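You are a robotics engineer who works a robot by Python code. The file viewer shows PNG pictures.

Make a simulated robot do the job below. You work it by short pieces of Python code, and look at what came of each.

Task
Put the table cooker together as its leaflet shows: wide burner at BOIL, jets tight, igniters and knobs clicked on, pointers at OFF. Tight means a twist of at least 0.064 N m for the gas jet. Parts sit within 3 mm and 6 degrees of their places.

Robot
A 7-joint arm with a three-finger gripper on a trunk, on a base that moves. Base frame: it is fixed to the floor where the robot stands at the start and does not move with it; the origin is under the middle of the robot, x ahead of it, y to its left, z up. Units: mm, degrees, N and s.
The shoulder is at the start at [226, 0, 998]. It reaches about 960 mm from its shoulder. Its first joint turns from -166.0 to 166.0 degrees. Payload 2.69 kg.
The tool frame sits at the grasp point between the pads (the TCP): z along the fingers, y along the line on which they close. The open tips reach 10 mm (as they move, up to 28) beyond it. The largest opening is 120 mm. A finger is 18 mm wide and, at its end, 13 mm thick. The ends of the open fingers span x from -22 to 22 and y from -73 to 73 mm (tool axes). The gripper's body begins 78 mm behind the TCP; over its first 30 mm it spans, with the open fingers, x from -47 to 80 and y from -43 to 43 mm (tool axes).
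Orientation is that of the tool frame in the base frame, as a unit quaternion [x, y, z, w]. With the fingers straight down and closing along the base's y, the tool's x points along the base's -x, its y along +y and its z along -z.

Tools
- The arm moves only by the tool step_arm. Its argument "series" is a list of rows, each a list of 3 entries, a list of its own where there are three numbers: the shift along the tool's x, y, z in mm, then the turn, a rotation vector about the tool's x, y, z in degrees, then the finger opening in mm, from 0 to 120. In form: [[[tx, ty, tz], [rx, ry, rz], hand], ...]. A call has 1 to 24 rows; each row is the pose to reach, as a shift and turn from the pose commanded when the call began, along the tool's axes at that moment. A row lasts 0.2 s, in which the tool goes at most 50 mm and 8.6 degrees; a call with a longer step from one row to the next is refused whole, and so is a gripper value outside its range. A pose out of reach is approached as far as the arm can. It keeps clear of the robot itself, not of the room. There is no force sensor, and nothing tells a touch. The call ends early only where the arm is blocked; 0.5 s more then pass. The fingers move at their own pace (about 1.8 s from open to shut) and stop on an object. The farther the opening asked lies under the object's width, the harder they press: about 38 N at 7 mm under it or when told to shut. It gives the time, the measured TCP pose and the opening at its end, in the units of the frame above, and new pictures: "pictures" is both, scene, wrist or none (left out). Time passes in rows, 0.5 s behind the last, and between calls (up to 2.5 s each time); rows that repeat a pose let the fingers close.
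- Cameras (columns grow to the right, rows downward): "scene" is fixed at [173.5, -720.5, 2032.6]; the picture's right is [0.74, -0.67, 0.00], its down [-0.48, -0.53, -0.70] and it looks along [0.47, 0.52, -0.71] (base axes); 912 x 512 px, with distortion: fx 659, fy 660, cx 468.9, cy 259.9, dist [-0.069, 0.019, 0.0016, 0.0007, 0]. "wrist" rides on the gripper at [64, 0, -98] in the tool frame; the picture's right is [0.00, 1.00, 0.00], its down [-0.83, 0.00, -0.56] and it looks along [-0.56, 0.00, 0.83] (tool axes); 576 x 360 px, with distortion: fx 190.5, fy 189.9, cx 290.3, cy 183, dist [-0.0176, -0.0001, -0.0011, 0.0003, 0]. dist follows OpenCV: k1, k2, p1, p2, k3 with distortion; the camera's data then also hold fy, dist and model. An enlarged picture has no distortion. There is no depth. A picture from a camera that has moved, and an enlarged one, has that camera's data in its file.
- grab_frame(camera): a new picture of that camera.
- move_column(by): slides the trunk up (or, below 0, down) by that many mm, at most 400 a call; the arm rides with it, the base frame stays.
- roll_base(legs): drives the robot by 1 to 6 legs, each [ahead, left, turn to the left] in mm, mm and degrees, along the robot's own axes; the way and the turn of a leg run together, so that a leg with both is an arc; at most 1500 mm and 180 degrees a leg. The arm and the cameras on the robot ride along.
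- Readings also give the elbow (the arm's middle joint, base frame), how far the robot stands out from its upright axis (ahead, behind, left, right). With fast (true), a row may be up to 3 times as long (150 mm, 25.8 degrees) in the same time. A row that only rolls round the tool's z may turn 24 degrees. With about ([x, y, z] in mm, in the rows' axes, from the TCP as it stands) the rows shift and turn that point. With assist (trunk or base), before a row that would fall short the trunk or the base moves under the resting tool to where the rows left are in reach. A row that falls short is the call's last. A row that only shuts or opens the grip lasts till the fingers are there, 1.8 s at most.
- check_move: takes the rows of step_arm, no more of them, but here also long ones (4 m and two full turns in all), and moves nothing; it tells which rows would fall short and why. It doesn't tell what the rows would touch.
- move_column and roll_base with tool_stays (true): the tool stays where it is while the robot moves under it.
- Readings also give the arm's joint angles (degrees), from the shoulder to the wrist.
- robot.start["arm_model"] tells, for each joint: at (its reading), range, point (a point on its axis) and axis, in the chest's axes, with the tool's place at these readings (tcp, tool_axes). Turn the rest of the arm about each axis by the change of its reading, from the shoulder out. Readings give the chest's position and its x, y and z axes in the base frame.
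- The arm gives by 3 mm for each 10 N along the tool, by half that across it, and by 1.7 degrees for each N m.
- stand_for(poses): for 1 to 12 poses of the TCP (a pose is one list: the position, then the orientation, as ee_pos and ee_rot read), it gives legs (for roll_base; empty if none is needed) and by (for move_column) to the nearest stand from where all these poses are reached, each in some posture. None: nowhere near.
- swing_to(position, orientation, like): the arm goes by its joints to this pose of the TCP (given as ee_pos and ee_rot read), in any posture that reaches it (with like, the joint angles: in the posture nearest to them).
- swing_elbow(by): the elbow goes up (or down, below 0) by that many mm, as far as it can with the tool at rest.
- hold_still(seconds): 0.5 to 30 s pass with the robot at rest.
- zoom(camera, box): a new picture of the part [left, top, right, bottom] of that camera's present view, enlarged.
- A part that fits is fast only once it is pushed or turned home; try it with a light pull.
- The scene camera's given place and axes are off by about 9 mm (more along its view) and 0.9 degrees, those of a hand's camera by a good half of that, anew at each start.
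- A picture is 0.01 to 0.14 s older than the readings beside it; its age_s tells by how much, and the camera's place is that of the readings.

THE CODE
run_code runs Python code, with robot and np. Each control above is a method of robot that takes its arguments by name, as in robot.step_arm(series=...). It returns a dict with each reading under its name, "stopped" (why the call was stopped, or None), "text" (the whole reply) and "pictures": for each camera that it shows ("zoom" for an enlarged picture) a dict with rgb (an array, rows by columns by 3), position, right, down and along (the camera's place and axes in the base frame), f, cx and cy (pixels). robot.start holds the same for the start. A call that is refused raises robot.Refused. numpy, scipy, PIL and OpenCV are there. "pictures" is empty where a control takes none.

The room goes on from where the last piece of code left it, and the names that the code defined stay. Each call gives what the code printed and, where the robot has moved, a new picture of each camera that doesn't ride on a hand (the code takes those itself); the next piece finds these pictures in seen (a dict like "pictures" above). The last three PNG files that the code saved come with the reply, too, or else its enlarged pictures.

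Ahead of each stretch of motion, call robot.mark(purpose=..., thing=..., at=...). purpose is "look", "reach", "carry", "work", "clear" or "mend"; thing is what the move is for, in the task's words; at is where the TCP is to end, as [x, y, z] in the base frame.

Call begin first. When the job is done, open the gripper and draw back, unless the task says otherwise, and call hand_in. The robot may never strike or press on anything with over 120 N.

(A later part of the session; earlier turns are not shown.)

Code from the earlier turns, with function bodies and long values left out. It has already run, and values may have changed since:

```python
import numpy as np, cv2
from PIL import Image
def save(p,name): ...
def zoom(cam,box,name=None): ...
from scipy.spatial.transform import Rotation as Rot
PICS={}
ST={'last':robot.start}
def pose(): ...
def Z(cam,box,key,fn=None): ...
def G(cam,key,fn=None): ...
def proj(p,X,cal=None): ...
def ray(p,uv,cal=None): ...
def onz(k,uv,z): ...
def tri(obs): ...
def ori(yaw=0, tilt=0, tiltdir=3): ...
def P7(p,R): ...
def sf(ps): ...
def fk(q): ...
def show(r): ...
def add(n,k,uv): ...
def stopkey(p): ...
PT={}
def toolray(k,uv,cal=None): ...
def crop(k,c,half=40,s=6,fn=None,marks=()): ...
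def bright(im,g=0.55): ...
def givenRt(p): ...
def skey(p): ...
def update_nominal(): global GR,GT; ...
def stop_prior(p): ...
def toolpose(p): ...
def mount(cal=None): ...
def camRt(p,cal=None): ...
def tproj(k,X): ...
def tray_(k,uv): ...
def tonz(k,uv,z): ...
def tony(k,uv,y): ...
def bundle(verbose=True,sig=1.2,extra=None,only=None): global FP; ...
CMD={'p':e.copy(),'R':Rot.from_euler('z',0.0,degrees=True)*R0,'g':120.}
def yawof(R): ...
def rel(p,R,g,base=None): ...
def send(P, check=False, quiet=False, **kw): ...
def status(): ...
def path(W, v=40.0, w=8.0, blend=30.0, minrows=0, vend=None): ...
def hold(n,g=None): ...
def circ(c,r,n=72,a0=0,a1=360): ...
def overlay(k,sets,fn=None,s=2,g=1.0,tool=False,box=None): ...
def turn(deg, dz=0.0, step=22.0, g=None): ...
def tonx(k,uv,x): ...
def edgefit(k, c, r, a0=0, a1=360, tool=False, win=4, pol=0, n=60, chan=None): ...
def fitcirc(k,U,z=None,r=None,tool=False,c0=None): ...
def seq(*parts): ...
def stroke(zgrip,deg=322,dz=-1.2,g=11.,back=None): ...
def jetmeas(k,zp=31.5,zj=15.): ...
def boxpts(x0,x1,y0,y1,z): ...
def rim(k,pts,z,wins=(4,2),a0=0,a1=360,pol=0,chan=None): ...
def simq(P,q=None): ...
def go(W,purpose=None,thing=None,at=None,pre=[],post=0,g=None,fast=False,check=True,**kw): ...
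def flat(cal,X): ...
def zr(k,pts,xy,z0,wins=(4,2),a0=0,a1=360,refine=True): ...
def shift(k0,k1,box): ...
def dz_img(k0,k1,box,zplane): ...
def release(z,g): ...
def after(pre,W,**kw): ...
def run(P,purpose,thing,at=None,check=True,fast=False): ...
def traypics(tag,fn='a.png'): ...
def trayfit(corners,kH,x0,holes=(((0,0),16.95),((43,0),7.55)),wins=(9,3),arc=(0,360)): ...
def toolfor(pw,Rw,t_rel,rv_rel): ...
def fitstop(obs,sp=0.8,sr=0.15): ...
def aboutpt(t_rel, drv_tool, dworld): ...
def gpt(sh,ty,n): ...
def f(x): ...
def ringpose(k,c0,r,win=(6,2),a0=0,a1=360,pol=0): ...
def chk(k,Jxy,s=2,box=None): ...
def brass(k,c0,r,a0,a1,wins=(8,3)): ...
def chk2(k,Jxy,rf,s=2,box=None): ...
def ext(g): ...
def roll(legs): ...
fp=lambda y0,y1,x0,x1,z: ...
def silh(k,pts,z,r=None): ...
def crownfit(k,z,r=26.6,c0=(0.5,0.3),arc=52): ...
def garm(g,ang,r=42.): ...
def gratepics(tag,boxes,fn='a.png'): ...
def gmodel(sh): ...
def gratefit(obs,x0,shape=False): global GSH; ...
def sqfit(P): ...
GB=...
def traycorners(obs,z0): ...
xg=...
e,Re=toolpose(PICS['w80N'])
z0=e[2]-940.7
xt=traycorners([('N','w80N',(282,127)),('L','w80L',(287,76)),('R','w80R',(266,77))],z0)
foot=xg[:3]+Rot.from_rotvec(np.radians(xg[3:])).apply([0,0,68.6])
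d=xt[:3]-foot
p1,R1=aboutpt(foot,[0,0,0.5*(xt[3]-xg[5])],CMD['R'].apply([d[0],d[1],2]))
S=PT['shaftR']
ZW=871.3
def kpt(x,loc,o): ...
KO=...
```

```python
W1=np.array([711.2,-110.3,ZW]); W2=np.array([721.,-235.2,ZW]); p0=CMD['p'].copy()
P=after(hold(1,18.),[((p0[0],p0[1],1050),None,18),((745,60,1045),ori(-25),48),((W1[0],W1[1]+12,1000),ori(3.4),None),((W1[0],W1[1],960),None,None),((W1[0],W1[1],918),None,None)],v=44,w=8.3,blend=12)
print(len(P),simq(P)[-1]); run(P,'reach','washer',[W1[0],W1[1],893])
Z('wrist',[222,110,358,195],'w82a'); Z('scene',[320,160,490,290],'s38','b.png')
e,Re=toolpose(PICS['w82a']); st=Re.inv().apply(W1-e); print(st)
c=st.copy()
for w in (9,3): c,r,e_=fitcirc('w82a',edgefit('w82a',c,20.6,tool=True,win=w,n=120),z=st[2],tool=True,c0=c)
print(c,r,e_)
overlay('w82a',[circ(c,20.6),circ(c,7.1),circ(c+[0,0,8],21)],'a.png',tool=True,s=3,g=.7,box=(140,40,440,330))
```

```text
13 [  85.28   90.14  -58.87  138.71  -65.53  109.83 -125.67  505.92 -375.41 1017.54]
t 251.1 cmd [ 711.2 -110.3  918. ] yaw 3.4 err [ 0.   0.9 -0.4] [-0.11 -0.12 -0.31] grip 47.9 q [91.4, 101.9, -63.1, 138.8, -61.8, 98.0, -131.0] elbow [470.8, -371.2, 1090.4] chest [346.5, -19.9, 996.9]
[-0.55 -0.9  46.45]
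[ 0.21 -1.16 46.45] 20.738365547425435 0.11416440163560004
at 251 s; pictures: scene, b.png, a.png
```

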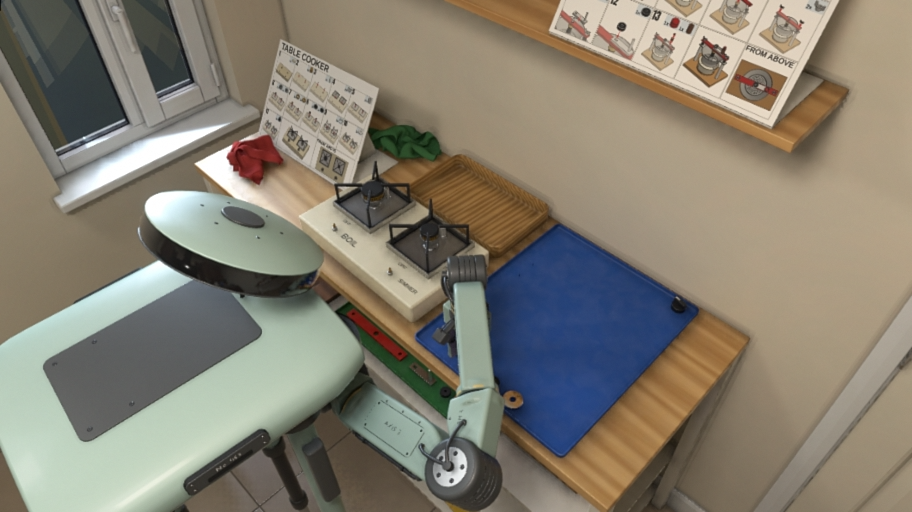

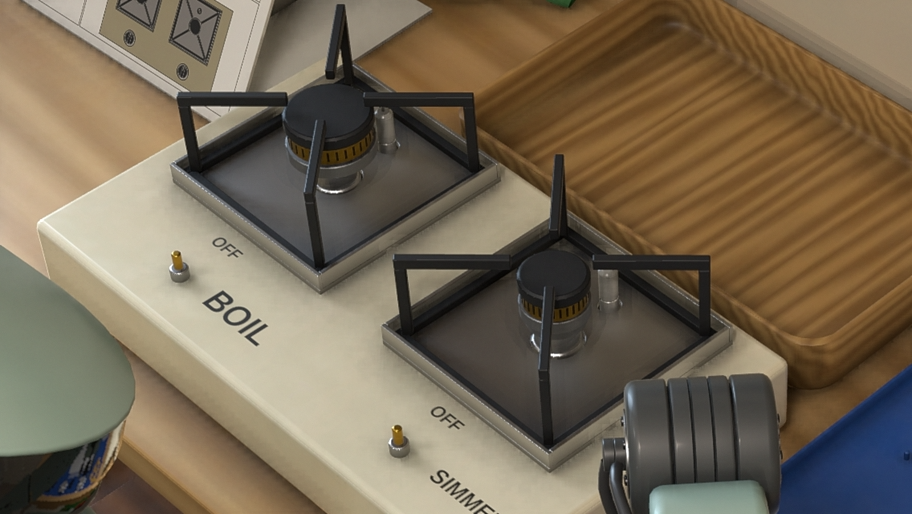

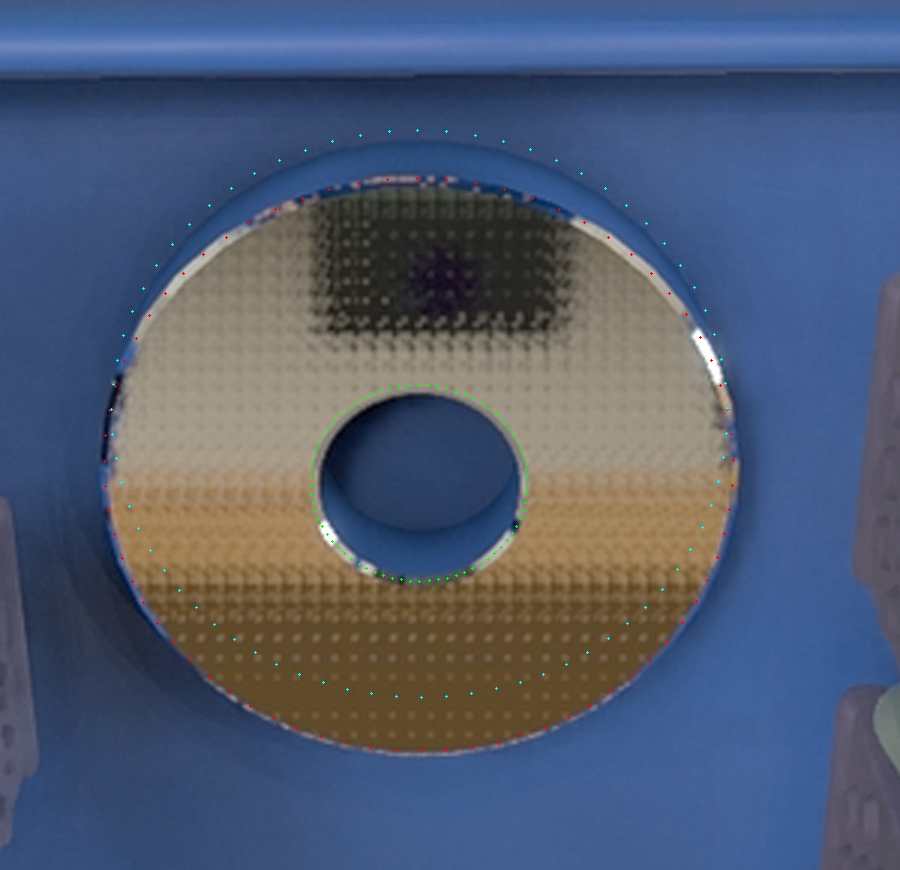

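```python
def washer_to(S,c,tag):
    p=CMD['p']+CMD['R'].apply([c[0],c[1]-0.2,c[2]-21.6])
    go([(CMD['p']+CMD['R'].apply([c[0],c[1]-0.2,8]),None,None),(p,None,47)],v=11,blend=2,post=2,g=37,check=False)
    print(ST['last']['grip_width']); p0=CMD['p'].copy()
    if not 39<ST['last']['grip_width']<43: return
    t=np.array([S[0]-0.5,S[1]-0.6,966.])
    P=after(path([((p0[0],p0[1],1000),None,None),((t[0],t[1],1000),ori(2.8),None),((t[0],t[1],984),None,None)],v=46,blend=10),[(t,None,None)],v=8)
    run(P,'carry','washer',[t[0],t[1],954])
    Z('wrist',[222,120,358,215],tag+'a'); Z('wrist',[242,135,338,195],tag+'b')
    c=np.array([0,0.2,21.6])
    for w in (7,3): c,r,e_=fitcirc(tag+'a',edgefit(tag+'a',c,20.7,tool=True,win=w,n=120),z=21.6,tool=True,c0=c)
    e,Re=toolpose(PICS[tag+'a']); st=Re.inv().apply(S-e); print('washer',c,r,e_,'shaft',st)
    overlay(tag+'b',[circ(c,7.1),circ(c,20.7),circ(st,2,24)],'a.png',tool=True,s=4,g=.7,box=(170,100,410,320)); return c,st
cw,st=washer_to(PT['shaftL'],c,'w83')
```

```text
t 252.9 cmd [ 711.07 -111.67  893.15] yaw 3.4 err [ 0.03  0.97 -0.55] [-0.11 -0.   -0.31] grip 40.8 q [91.7, 99.9, -66.9, 140.8, -65.8, 96.5, -130.8] elbow [466.1, -369.0, 1073.8] chest [346.5, -19.9, 996.9]
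40.8
t 256.8 cmd [712.07 376.33 966.  ] yaw 2.8 err [ 2.13  0.67 -0.1 ] [-0.12  0.23 -0.16] grip 40.8 q [-1.7, 113.2, -78.9, 99.6, -65.1, 96.2, -77.8] elbow [774.8, 24.5, 1147.2] chest [347.2, -19.4, 999.9]
washer [-0.51 -0.12 21.6 ] 20.8210805442131 0.13137089068451324 shaft [ 0.99 -0.25 20.43]
at 257 s; pictures: scene, a.png
```

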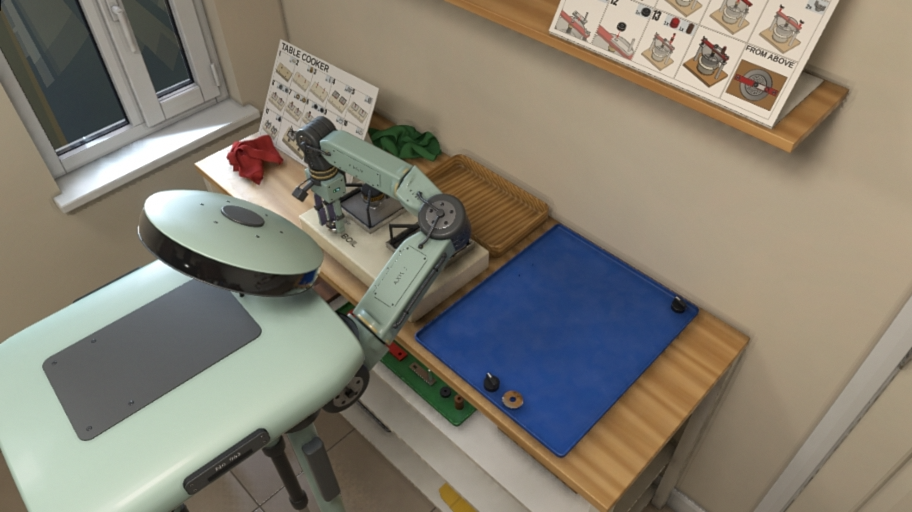

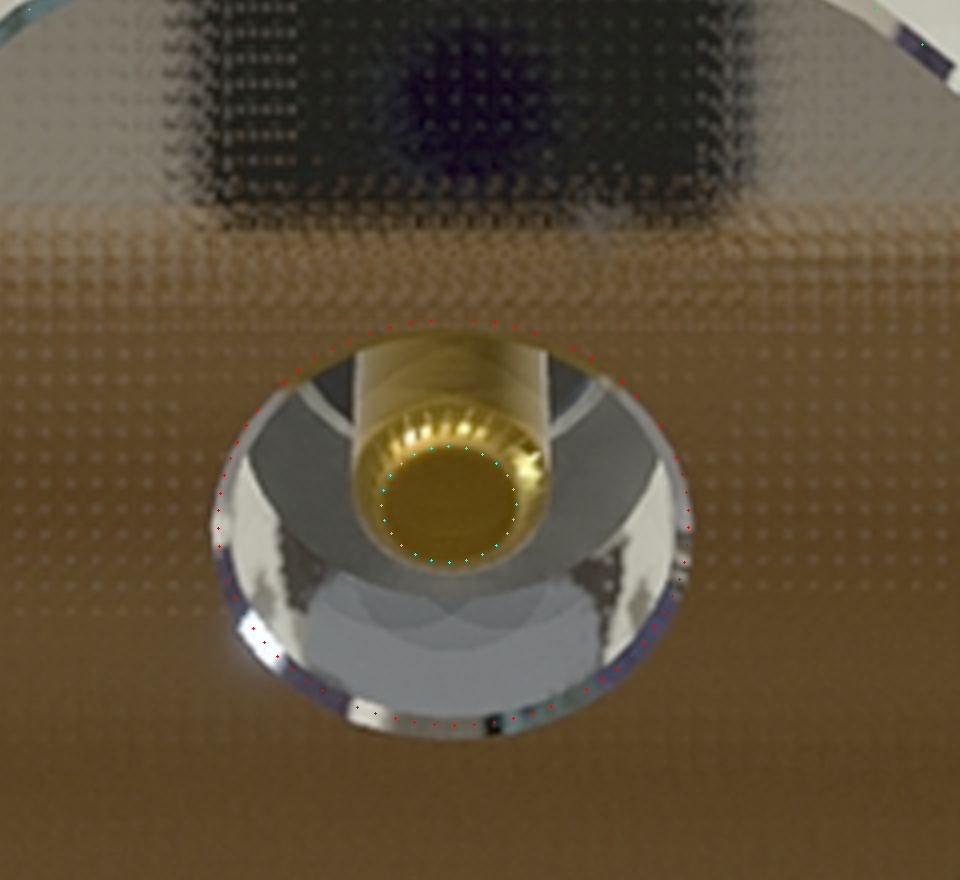

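```python
p=CMD['p']+CMD['R'].apply([1.6,-0.13,0])
P=path([(p+[0,0,-2],None,None),(p+[0,0,-11.9],None,None)],v=5,blend=1)
run(P,'carry','washer',check=False)
Z('wrist',[222,120,358,215],'w1c','b.png'); Z('wrist',[242,135,338,195],'w1d','a.png')
c=np.array([0,0.2,21.6])
for w in (7,3): c,r,e_=fitcirc('w1c',edgefit('w1c',c,20.7,tool=True,win=w,n=120),z=21.6,tool=True,c0=c)
print(c,r,e_)
```

```text
t 257.8 cmd [710.48 376.12 954.1 ] yaw 2.8 err [0.62 0.88 0.1 ] [-0.01  0.23 -0.16] grip 40.8 q [-1.6, 112.5, -79.7, 100.8, -65.9, 95.1, -77.2] elbow [774.2, 23.8, 1146.0] chest [347.2, -19.4, 999.9]
[-0.62 -0.2  21.6 ] 20.713850404560198 0.2168956151457042
at 258 s; pictures: scene, b.png, a.png
```

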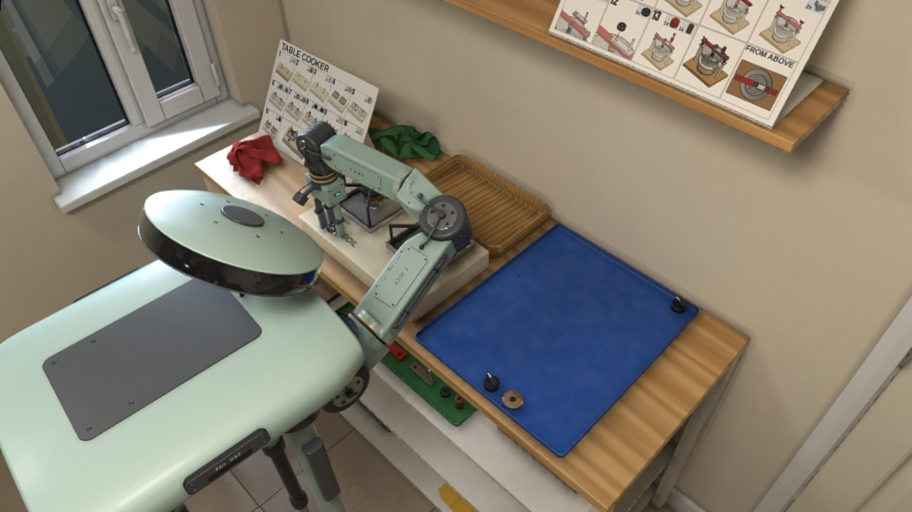

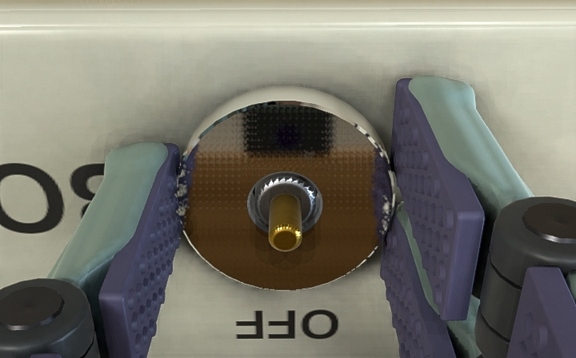

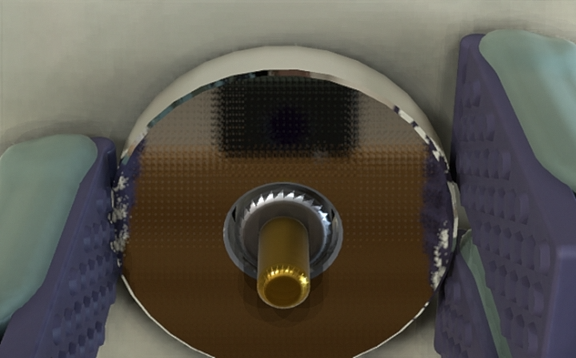

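```python
W2=np.array([721.0,-235.2,871.3])
robot.mark(purpose='clear',thing='washer',at=[float(CMD['p'][0]),float(CMD['p'][1]),1000.])
p0=CMD['p'].copy()
send(hold(1,47)+path([((p0[0],p0[1],966),None,47)],v=12),quiet=True)
Z('wrist',[222,120,358,215],'w1e','b.png')
P=path([((p0[0],p0[1],1000),None,47),((W2[0]-0.5,W2[1]-0.4,1000),ori(3.4),47),((W2[0]-0.5,W2[1]-0.4,918),None,47)],v=46,blend=12)
run(P,'reach','washer',[W2[0],W2[1],893])
Z('wrist',[222,110,358,195],'w2a')
e,Re=toolpose(PICS['w2a']); c=Re.inv().apply(W2-e); print(c)
for w in (10,4): c,r,e_=fitcirc('w2a',edgefit('w2a',c,20.6,tool=True,win=w,n=120),z=c[2],tool=True,c0=c)
print(c,r,e_)
overlay('w2a',[circ(c,20.6)],'a.png',tool=True,s=2);
```

```text
t 263.1 cmd [ 720.5 -235.6  918. ] yaw 3.4 err [-1.2  0.5  0.4] [ 0.    0.   -0.31] grip 47.5 q [104.4, 101.2, -68.6, 127.7, -67.8, 99.5, -156.0] elbow [390.4, -366.6, 1080.6] chest [347.6, -19.1, 999.4]
[-2.03 -0.32 46.62]
[-1.23 -0.38 46.62] 20.673752378148908 0.25612047042235986
at 263 s; pictures: scene, b.png, a.png
```

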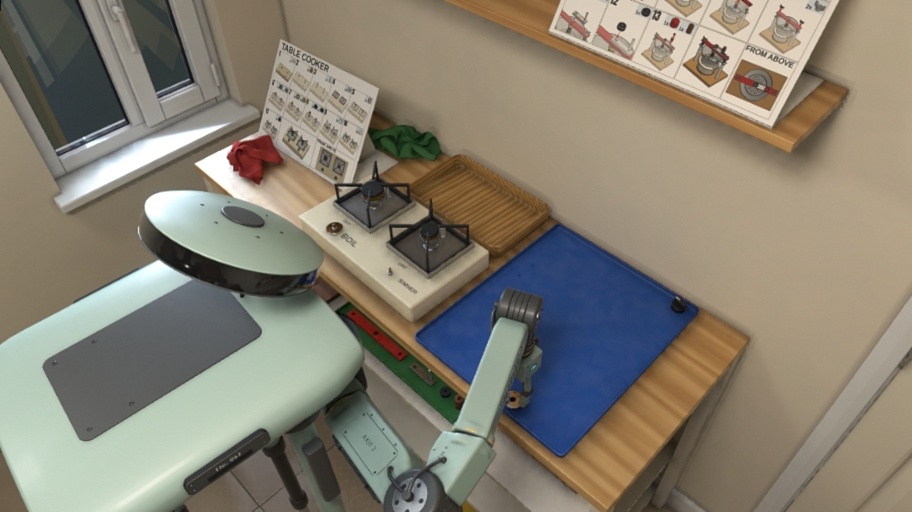

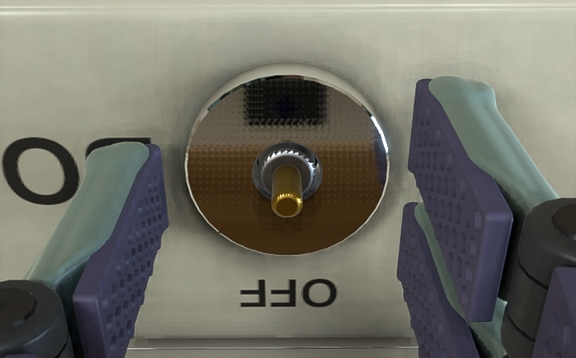

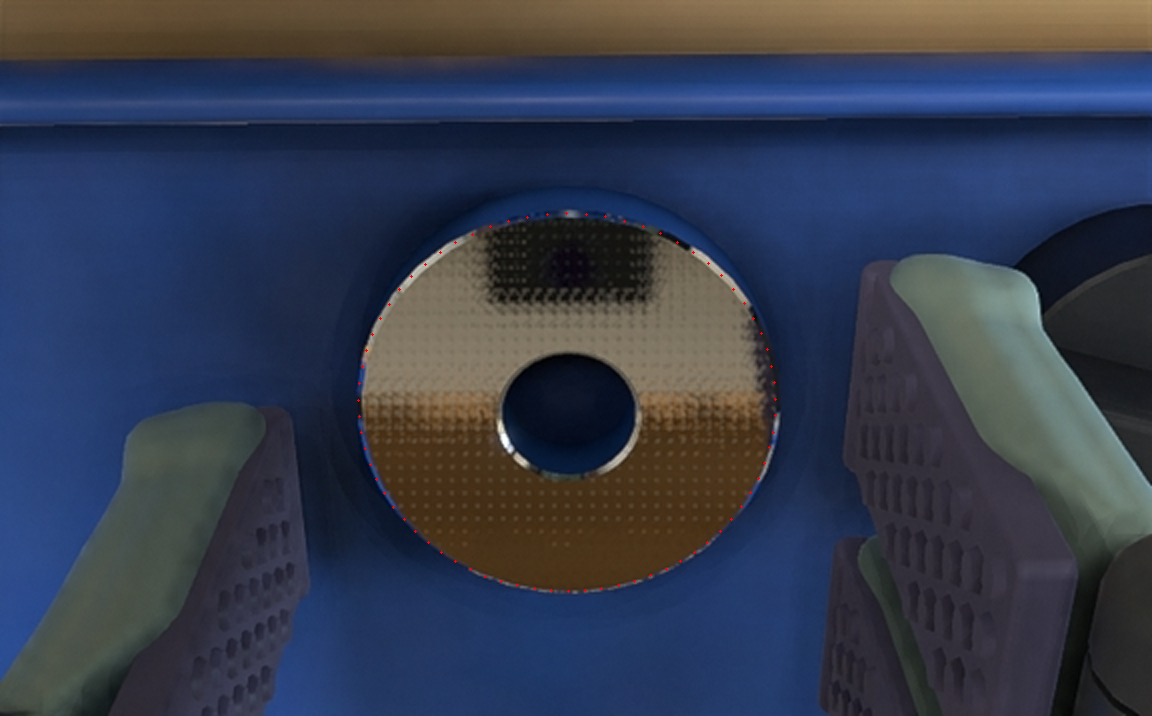

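```python
Z('wrist',[290,110,426,195],'w2b')
K1=np.array([715.9,-177.7,890.2]); e,Re=toolpose(PICS['w2b'])
h=np.radians(78.7); d=np.array([np.cos(h),np.sin(h),0]); n_=np.array([-d[1],d[0],0])
bar=np.array([K1+a*d+b*n_ for a in np.linspace(-16,16,17) for b in(-5,5)])
print(Re.inv().apply(bar[[0,1]]-e), Re.inv().apply(K1-e))
ys=[np.array([[22,y,z] for z in np.arange(-10,29,2)]) for y in (23.75,36.5,42)]
overlay('w2b',ys+[Re.inv().apply(bar-e),Re.inv().apply(circ([K1[0],K1[1],876],17)-e)],'a.png',tool=True,s=2,g=.7);
```

```text
[[-0.93 40.64 27.75]
 [ 8.76 43.13 27.75]] [-0.07 57.38 27.76]
at 263 s; pictures: a.png
```

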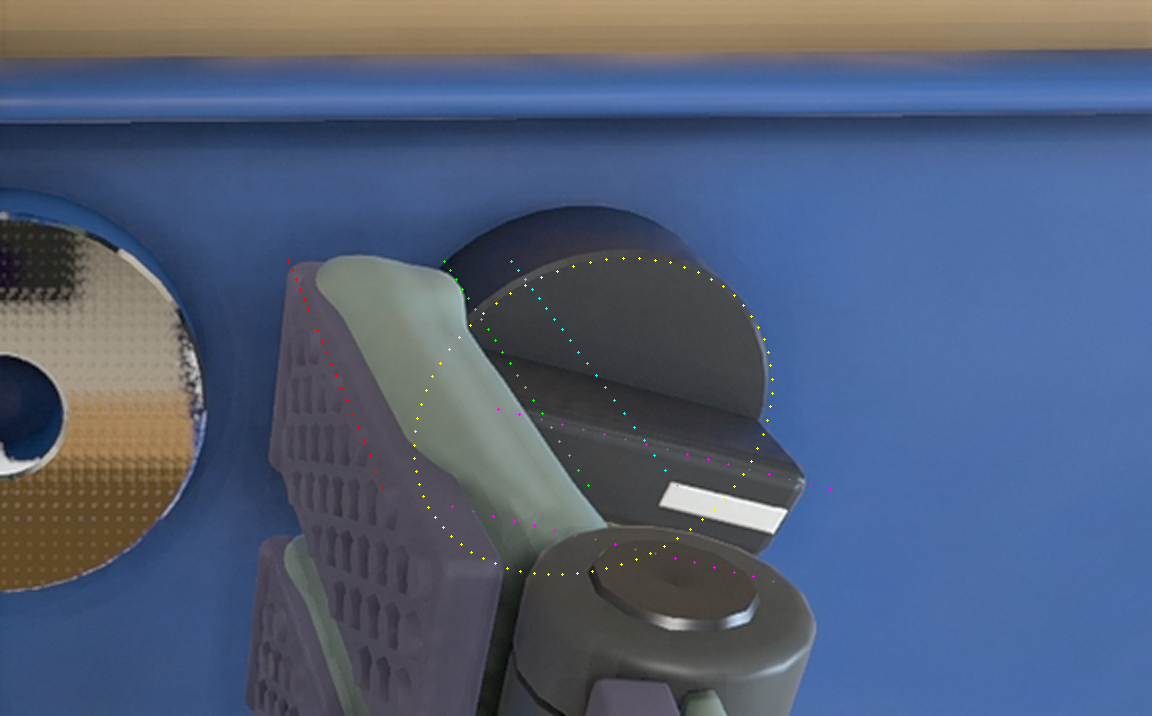

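```python
cw,st=washer_to(PT['shaftR'],c,'w2c')
```

```text
t 265.1 cmd [ 721.76 -236.1   892.98] yaw 3.4 err [-0.86 -0.2   0.72] [ 0.    0.   -0.31] grip 40.9 q [104.5, 99.3, -71.8, 129.2, -71.1, 97.9, -155.8] elbow [391.1, -374.3, 1065.9] chest [347.6, -19.1, 999.4]
40.9
t 268.9 cmd [722.37 166.34 966.  ] yaw 2.8 err [-0.07  1.16  0.  ] [ 0.12 -0.23 -0.16] grip 40.9 q [36.9, 112.2, -65.1, 126.2, -57.7, 95.2, -87.0] elbow [727.4, -188.6, 1149.0] chest [346.6, -19.5, 999.3]
washer [-0.62  0.04 21.6 ] 20.737470624485642 0.11772369303047192 shaft [-0.48 -0.88 21.5 ]
at 269 s; pictures: scene, a.png
```

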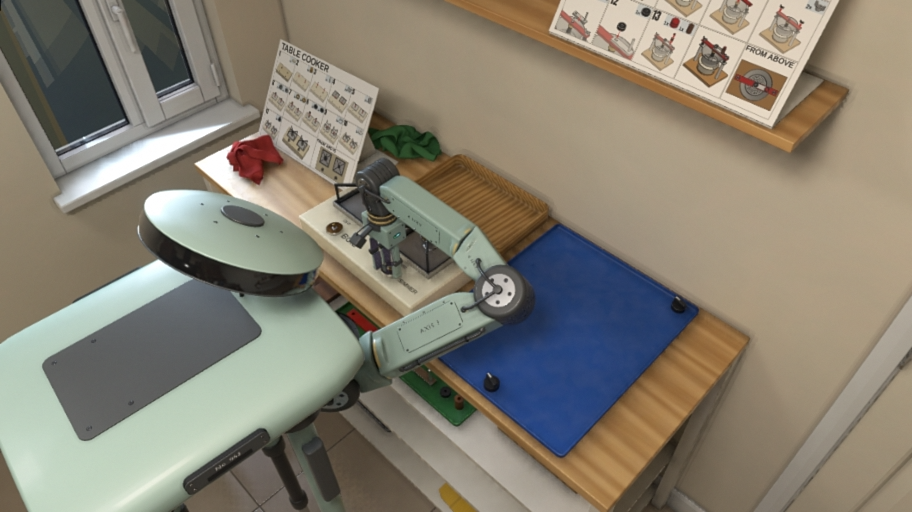

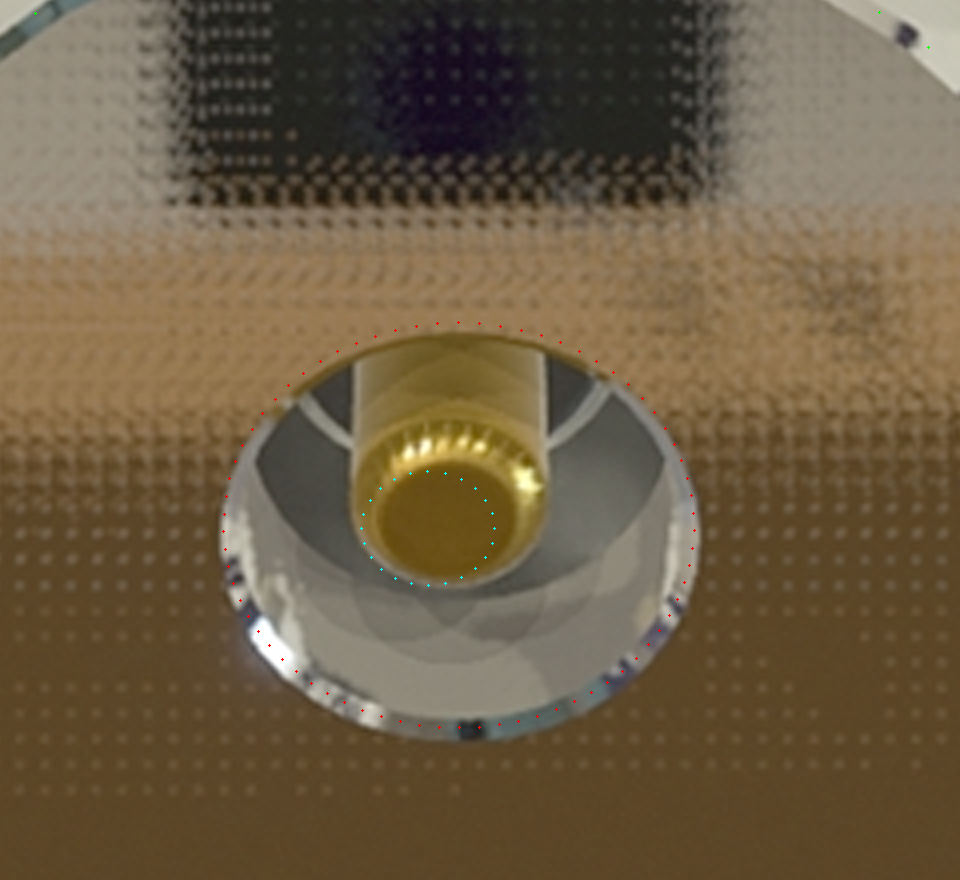

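```python
p=CMD['p']+CMD['R'].apply([0.6,-0.4,0])
P=path([(p+[0,0,-2],None,None),(p+[0,0,-11.9],None,None)],v=5,blend=1)
run(P,'carry','washer',check=False)
Z('wrist',[222,120,358,215],'w2d','b.png'); Z('wrist',[242,135,338,195],'w2e','a.png')
c=np.array([0,0.2,21.6])
for w in (7,3): c,r,e_=fitcirc('w2d',edgefit('w2d',c,20.7,tool=True,win=w,n=120),z=21.6,tool=True,c0=c)
print(c,r,e_)
Z('scene',[262,110,382,178],'leafA','c.png');
```

```text
t 269.7 cmd [721.79 165.91 954.1 ] yaw 2.8 err [ 1.11  0.19 -1.1 ] [ 0.01 -0.23 -0.16] grip 40.9 q [37.0, 111.5, -66.4, 127.5, -59.0, 94.2, -86.5] elbow [731.6, -192.4, 1143.7] chest [346.6, -19.5, 999.4]
[-0.67  0.01 21.6 ] 20.711310411786382 0.17752088993294102
at 270 s; pictures: scene, b.png, a.png, c.png
```

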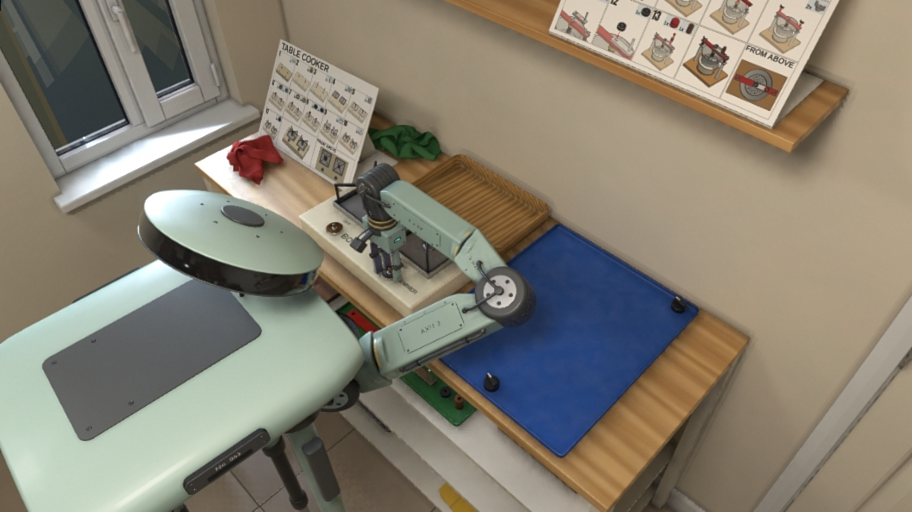

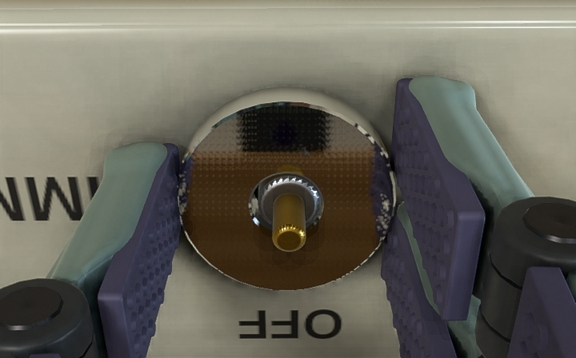

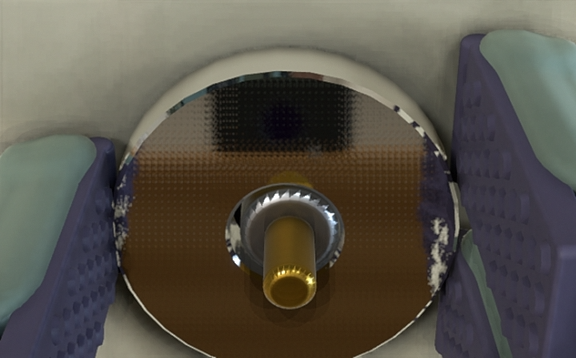

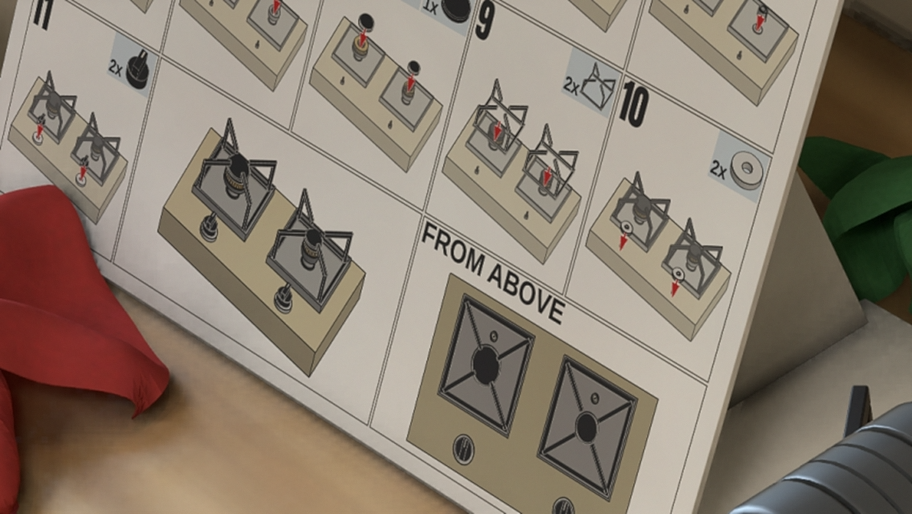

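```python
robot.mark(purpose='clear',thing='washer',at=[float(CMD['p'][0]),float(CMD['p'][1]),1000.])
p0=CMD['p'].copy()
send(hold(1,47)+path([((p0[0],p0[1],966),None,47)],v=12),quiet=True)
Z('wrist',[222,120,358,215],'w2f','b.png')
K1=np.array([715.7,-178.0,890.2])
P=path([((p0[0],p0[1],1002),None,47),((K1[0],K1[1],1002),ori(-101.3),22),((K1[0],K1[1],925),None,22)],v=46,blend=12)
print(simq(P)[::3].round(0))
run(P,'reach','knob',[K1[0],K1[1],905])
Z('wrist',[232,110,348,183],'k1a','a.png');
```

```text
[[  37.  113.  -63.  125.  -56.   97.  -87.  726. -191. 1153.]
 [  49.  114.  -58.  127.  -51.   99.  -77.  680. -244. 1161.]
 [  65.  112.  -54.  130.  -50.  100.  -66.  611. -303. 1153.]
 [  79.  110.  -53.  131.  -50.  102.  -57.  535. -340. 1142.]
 [  92.  109.  -54.  129.  -52.  103.  -49.  464. -355. 1133.]
 [ 100.  106.  -60.  129.  -58.  101.  -42.  417. -361. 1115.]]
t 275.0 cmd [ 715.7 -178.   925. ] yaw -101.3 err [ 0.4  0.2 -1.2] [ 0.    0.   -0.15] grip 21.7 q [100.4, 102.9, -65.6, 133.2, -63.7, 98.1, -41.2] elbow [415.2, -367.7, 1094.0] chest [346.6, -19.5, 998.9]
at 275 s; pictures: scene, b.png, a.png
```

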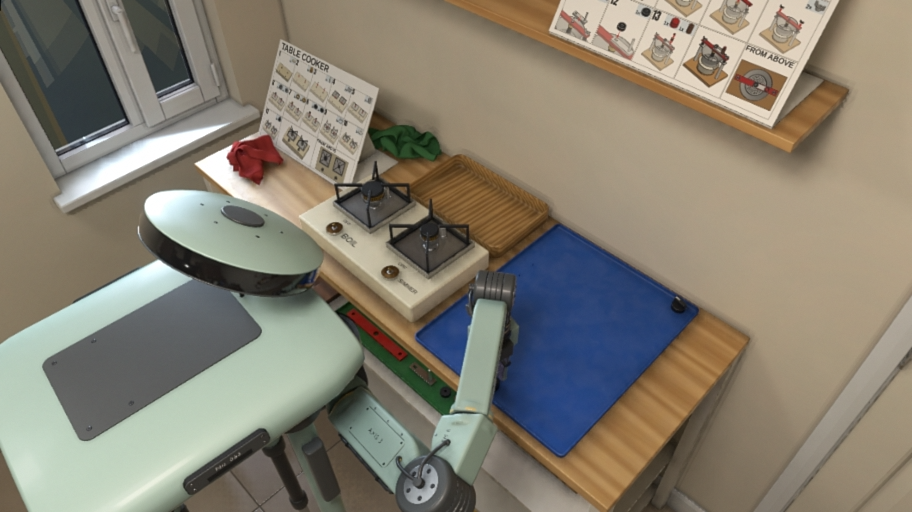

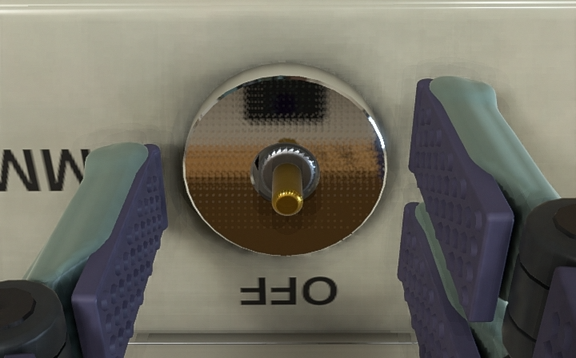

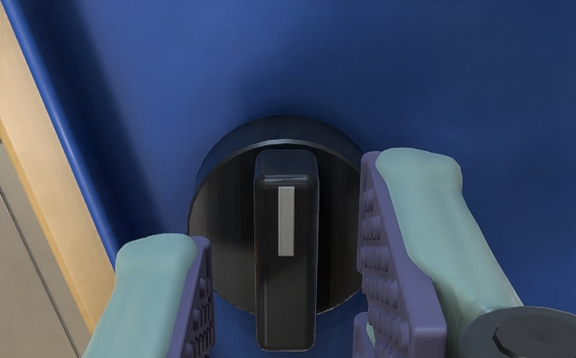

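```python
Z('wrist',[246,130,330,186],'k1b')
Image.fromarray(cv2.resize(bright(PICS['k1b']['rgb'],.55),None,fx=2,fy=2,interpolation=cv2.INTER_CUBIC)).save('a.png')
print(PICS['k1b']['rgb'].shape)
e,Re=toolpose(PICS['k1b']); print(e, Re.inv().apply(K1-e))
```

```text
(358, 576, 3)
[ 715.72 -177.11  924.55] [-0.85  0.17 34.35]
at 275 s; pictures: a.png
```

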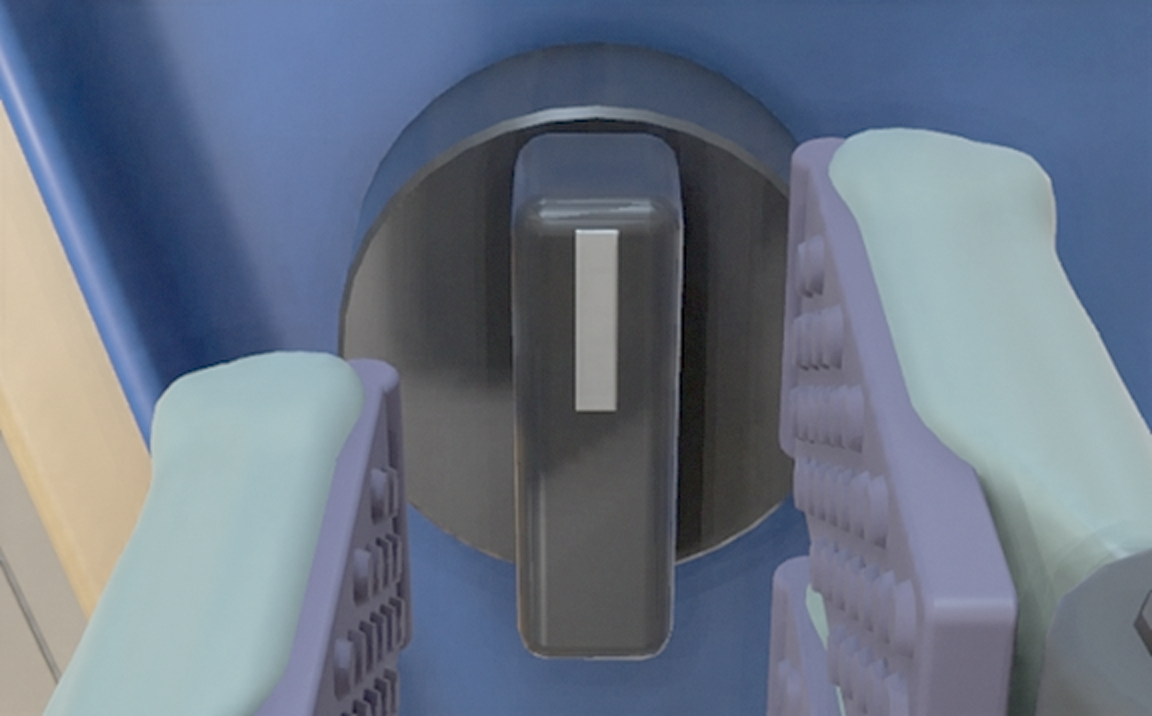

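```python
u=lambda L:(np.array(L,float)+.5)/2-.5
top=u([(597,106),(520,117),(450,153),(400,199),(366,247),(345,300),(680,120),(750,159),(785,190),(420,517),(470,549),(505,563),(690,561),(740,537),(785,502)])
bot=u([(597,42),(520,54),(450,90),(400,139),(370,190),(680,57),(740,90),(785,135)])
for z in (47,48,49,50):
    print('top',z,fitcirc('k1b',top,z=z,tool=True))
for z in (59,60,61,62):
    print('bot',z,fitcirc('k1b',bot,z=z,r=17,tool=True,c0=[0,0]))
for z in (33,34.3,35.5):
    print(z,tonz('k1b',u([(576,230),(618,230),(576,411),(616,411),(595,658),(513,230),(683,230),(517,620),(672,620)]),z)[:,:2].round(2).tolist())
# from the earlier side view
print(tri([('k1b',u((576,230))),('w2b',u((785,507)))]),tri([('k1b',u((618,230))),('w2b',u((773,533)))]),tri([('k1b',u((576,411))),('w2b',u((672,482)))]),tri([('k1b',u((616,411))),('w2b',u((659,506)))]))
```

```text
top 47 (array([-0.29,  0.17, 47.  ]), np.float64(16.68380504558735), np.float64(0.07697616265761908))
top 48 (array([-0.78,  0.17, 48.  ]), np.float64(16.80026875098083), np.float64(0.07741215959077152))
top 49 (array([-1.27,  0.17, 49.  ]), np.float64(16.916732270990064), np.float64(0.07784803405666807))
top 50 (array([-1.76,  0.17, 50.  ]), np.float64(17.033195613525443), np.float64(0.07828375092796236))
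bot 59 (array([-0.52,  0.28, 59.  ]), 17, np.float64(0.13164272302028301))
bot 60 (array([-0.85,  0.25, 60.  ]), 17, np.float64(0.1128967206121807))
bot 61 (array([-1.18,  0.21, 61.  ]), 17, np.float64(0.1015046162441049))
bot 62 (array([-1.5 ,  0.18, 62.  ]), 17, np.float64(0.08717196413817696))
33 [[14.58, -0.95], [14.58, 1.44], [3.07, -1.03], [3.06, 1.35], [-14.47, 0.07], [14.58, -4.54], [14.57, 5.14], [-11.61, -4.83], [-11.63, 4.91]]
34.3 [[14.03, -0.96], [14.02, 1.45], [2.4, -1.04], [2.4, 1.37], [-15.31, 0.07], [14.03, -4.58], [14.02, 5.19], [-12.42, -4.88], [-12.45, 4.96]]
35.5 [[13.52, -0.97], [13.51, 1.46], [1.78, -1.05], [1.78, 1.38], [-16.09, 0.07], [13.52, -4.63], [13.51, 5.23], [-13.18, -4.93], [-13.2, 5.01]]
(array([ 717.18, -163.66,  888.77]), [0.25247671977940234, 0.2524767197792736]) (array([ 719.67, -164.04,  889.12]), [0.1717267077854847, 0.171726707785465]) (array([ 714.87, -174.93,  889.28]), [0.21662617029350978, 0.21662617029328565]) (array([ 717.29, -175.41,  889.34]), [0.16925494689723822, 0.16925494689716003])
at 275 s; pictures: none, as the robot has not moved
```

```python
d=CMD['R'].apply([-1.35,0.0,0]); p=CMD['p']+d+[0,0,-20.2]
P=path([(CMD['p']+d+[0,0,-7],None,19),(p,None,17)],v=10,blend=2)
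P+=[(P[-1][0],P[-1][1],2.0)]*4
run(P,None,None,check=False)
Z('wrist',[246,135,330,191],'k1c')
Image.fromarray(cv2.resize(bright(PICS['k1c']['rgb'],.55),None,fx=2,fy=2,interpolation=cv2.INTER_CUBIC)).save('a.png')
```

```text
t 277.3 cmd [ 715.44 -179.32  904.8 ] yaw -101.3 err [-0.64  0.42 -0.3 ] [ 0.    0.   -0.15] grip 9.9 q [101.0, 101.9, -68.5, 134.9, -66.4, 96.2, -41.2] elbow [412.4, -369.9, 1088.9] chest [346.6, -19.5, 999.7]
at 277 s; pictures: scene, a.png
```

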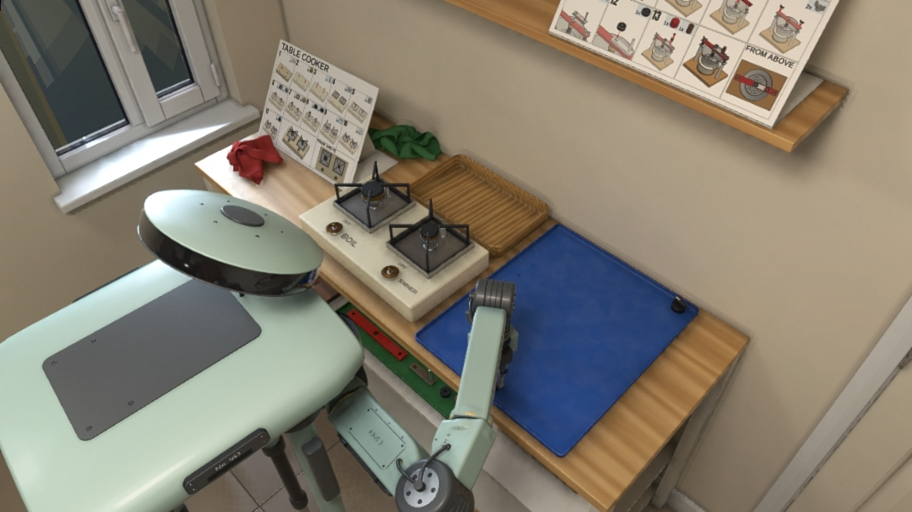

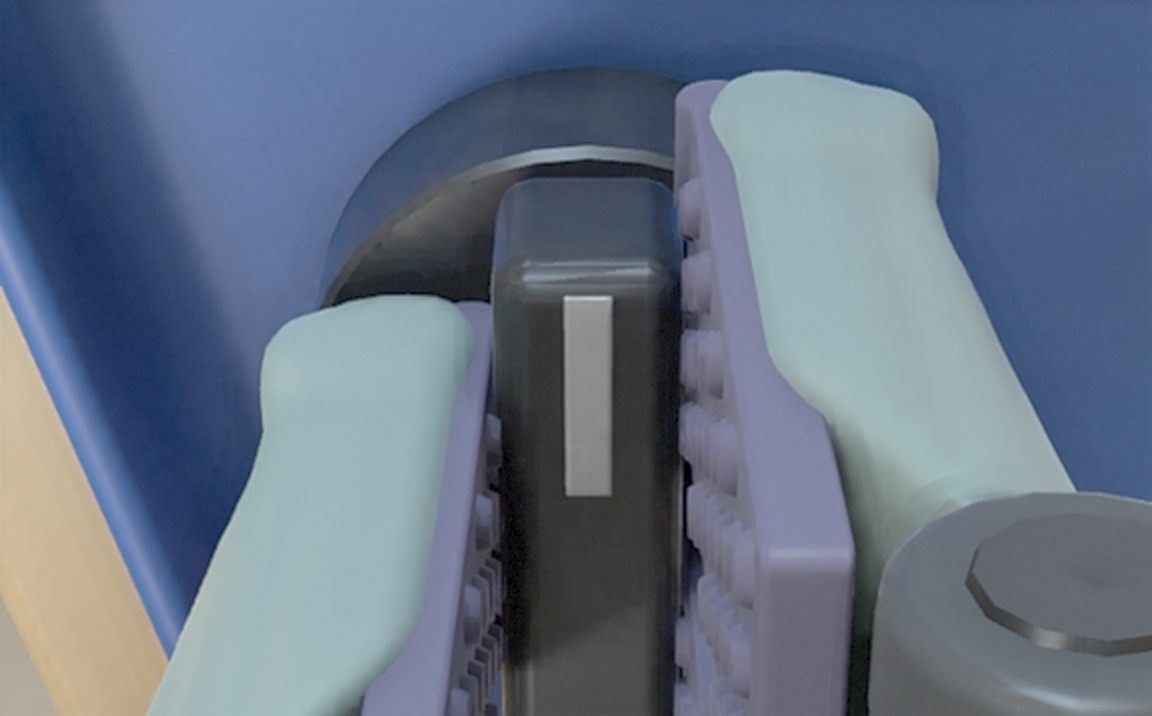

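```python
p0=CMD['p'].copy(); S=PT['shaftL']; t=np.array([S[0]-0.5,S[1]-0.6,991.])
P=path([((p0[0],p0[1],920),None,None)],v=9)
P=path([((p0[0],p0[1],1015),None,None),((t[0],t[1],1015),ori(-177.2),None),(t,None,None)],v=46,blend=10)
print(simq(P)[::3].round(0))
run(P,'carry','knob',[t[0],t[1],975])
Z('wrist',[246,120,330,176],'k1d')
Image.fromarray(cv2.resize(bright(PICS['k1d']['rgb'],.6),None,fx=2,fy=2,interpolation=cv2.INTER_CUBIC)).save('a.png')
Z('wrist',[190,70,390,195],'k1e','b.png');
Z('scene',[305,200,375,250],'k1s','c.png');
```

```text
[[ 101.  103.  -67.  134.  -64.   97.  -42.  413. -367. 1093.]
 [  98.  112.  -55.  126.  -51.  102.  -35.  428. -346. 1155.]
 [  82.  121.  -53.  130.  -43.   93.    4.  515. -311. 1203.]
 [  50.  121.  -58.  125.  -47.   94.   48.  660. -231. 1201.]
 [  21.  121.  -69.  112.  -53.   95.   80.  740.  -98. 1196.]
 [  -1.  121.  -80.   96.  -58.   95.   98.  752.   20. 1190.]]
t 281.2 cmd [712.07 376.33 991.  ] yaw -177.2 err [ 1.63 -1.03 -0.5 ] [-0.11 -0.   -0.05] grip 9.9 q [-2.2, 113.8, -76.4, 97.4, -64.3, 99.4, 101.7] elbow [771.2, 28.1, 1150.8] chest [346.6, -19.6, 999.7]
at 281 s; pictures: scene, a.png, b.png, c.png
```

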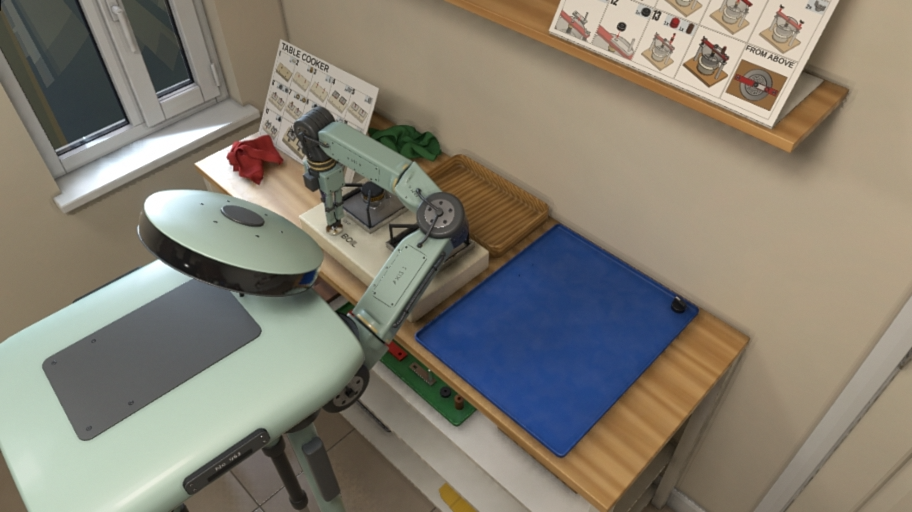

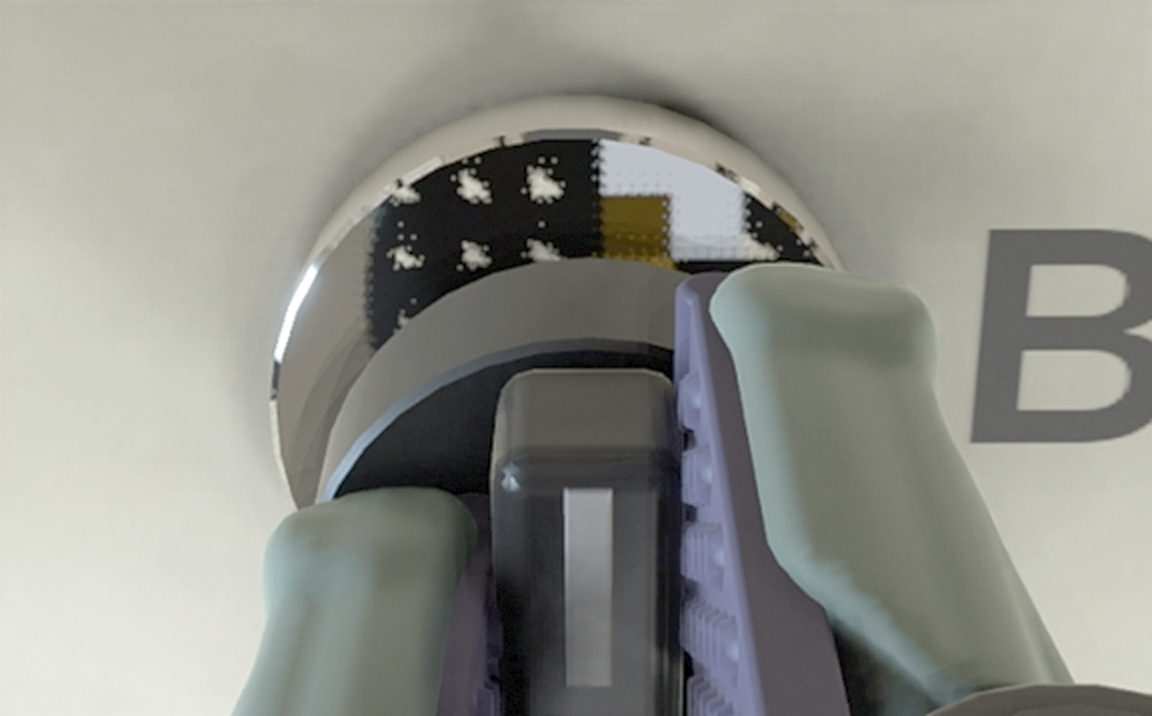

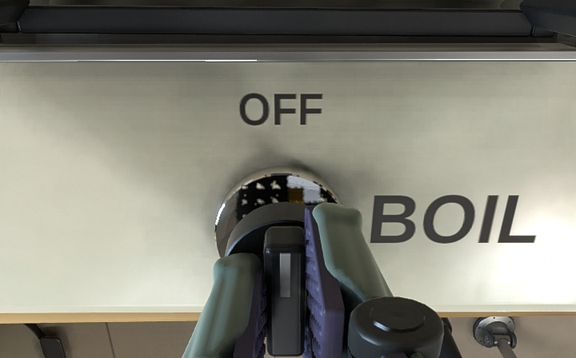

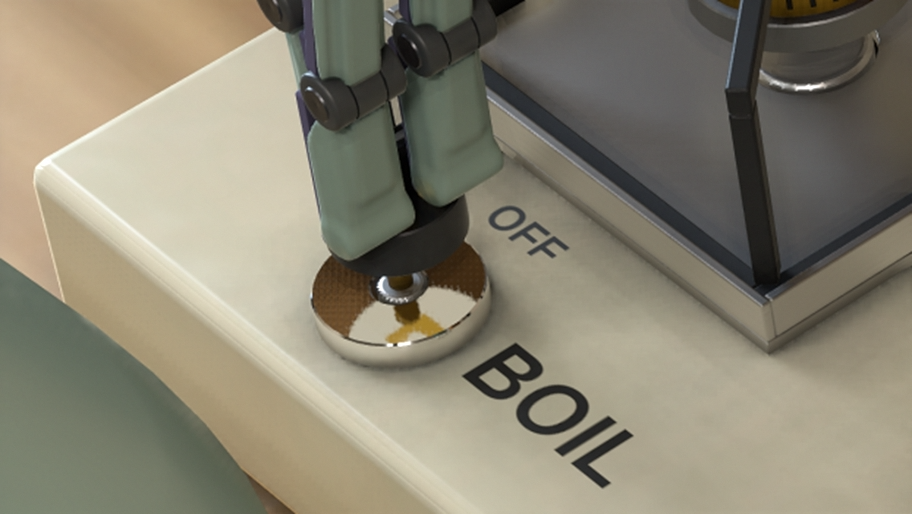

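```python
def up(k,fn,box,s=4,g=.7):
    im=bright(PICS[k]['rgb'],g)[box[1]:box[3],box[0]:box[2]]
    o=cv2.resize(im,None,fx=s,fy=s,interpolation=cv2.INTER_CUBIC); Image.fromarray(o).save(fn)
    return lambda L:(np.array(L,float)+.5)/s-.5+np.array(box[:2])
c=np.array([0,0.2,33.3])
for w in (7,3): c,r,e_=fitcirc('w1e',edgefit('w1e',c,20.7,tool=True,win=w,n=120),z=33.3,tool=True,c0=c)
print('w1e',c,r,e_); cw1=c
c=np.array([0,0.,33.3])
for w in (7,3): c,r,e_=fitcirc('w2f',edgefit('w2f',c,20.7,tool=True,win=w,n=120),z=33.3,tool=True,c0=c)
print('w2f',c,r,e_); cw2=c
fa=up('w1e','a.png',(210,130,370,320),5); fb=up('w2f','b.png',(210,130,370,320),5)
Z('wrist',[246,85,330,141],'k1f','c.png');
```

```text
w1e [-0.07  0.04 33.3 ] 20.628766159768734 0.11175113660292801
w2f [-0.18 -0.43 33.3 ] 20.62488580489293 0.0874662758737621
at 281 s; pictures: a.png, b.png, c.png
```

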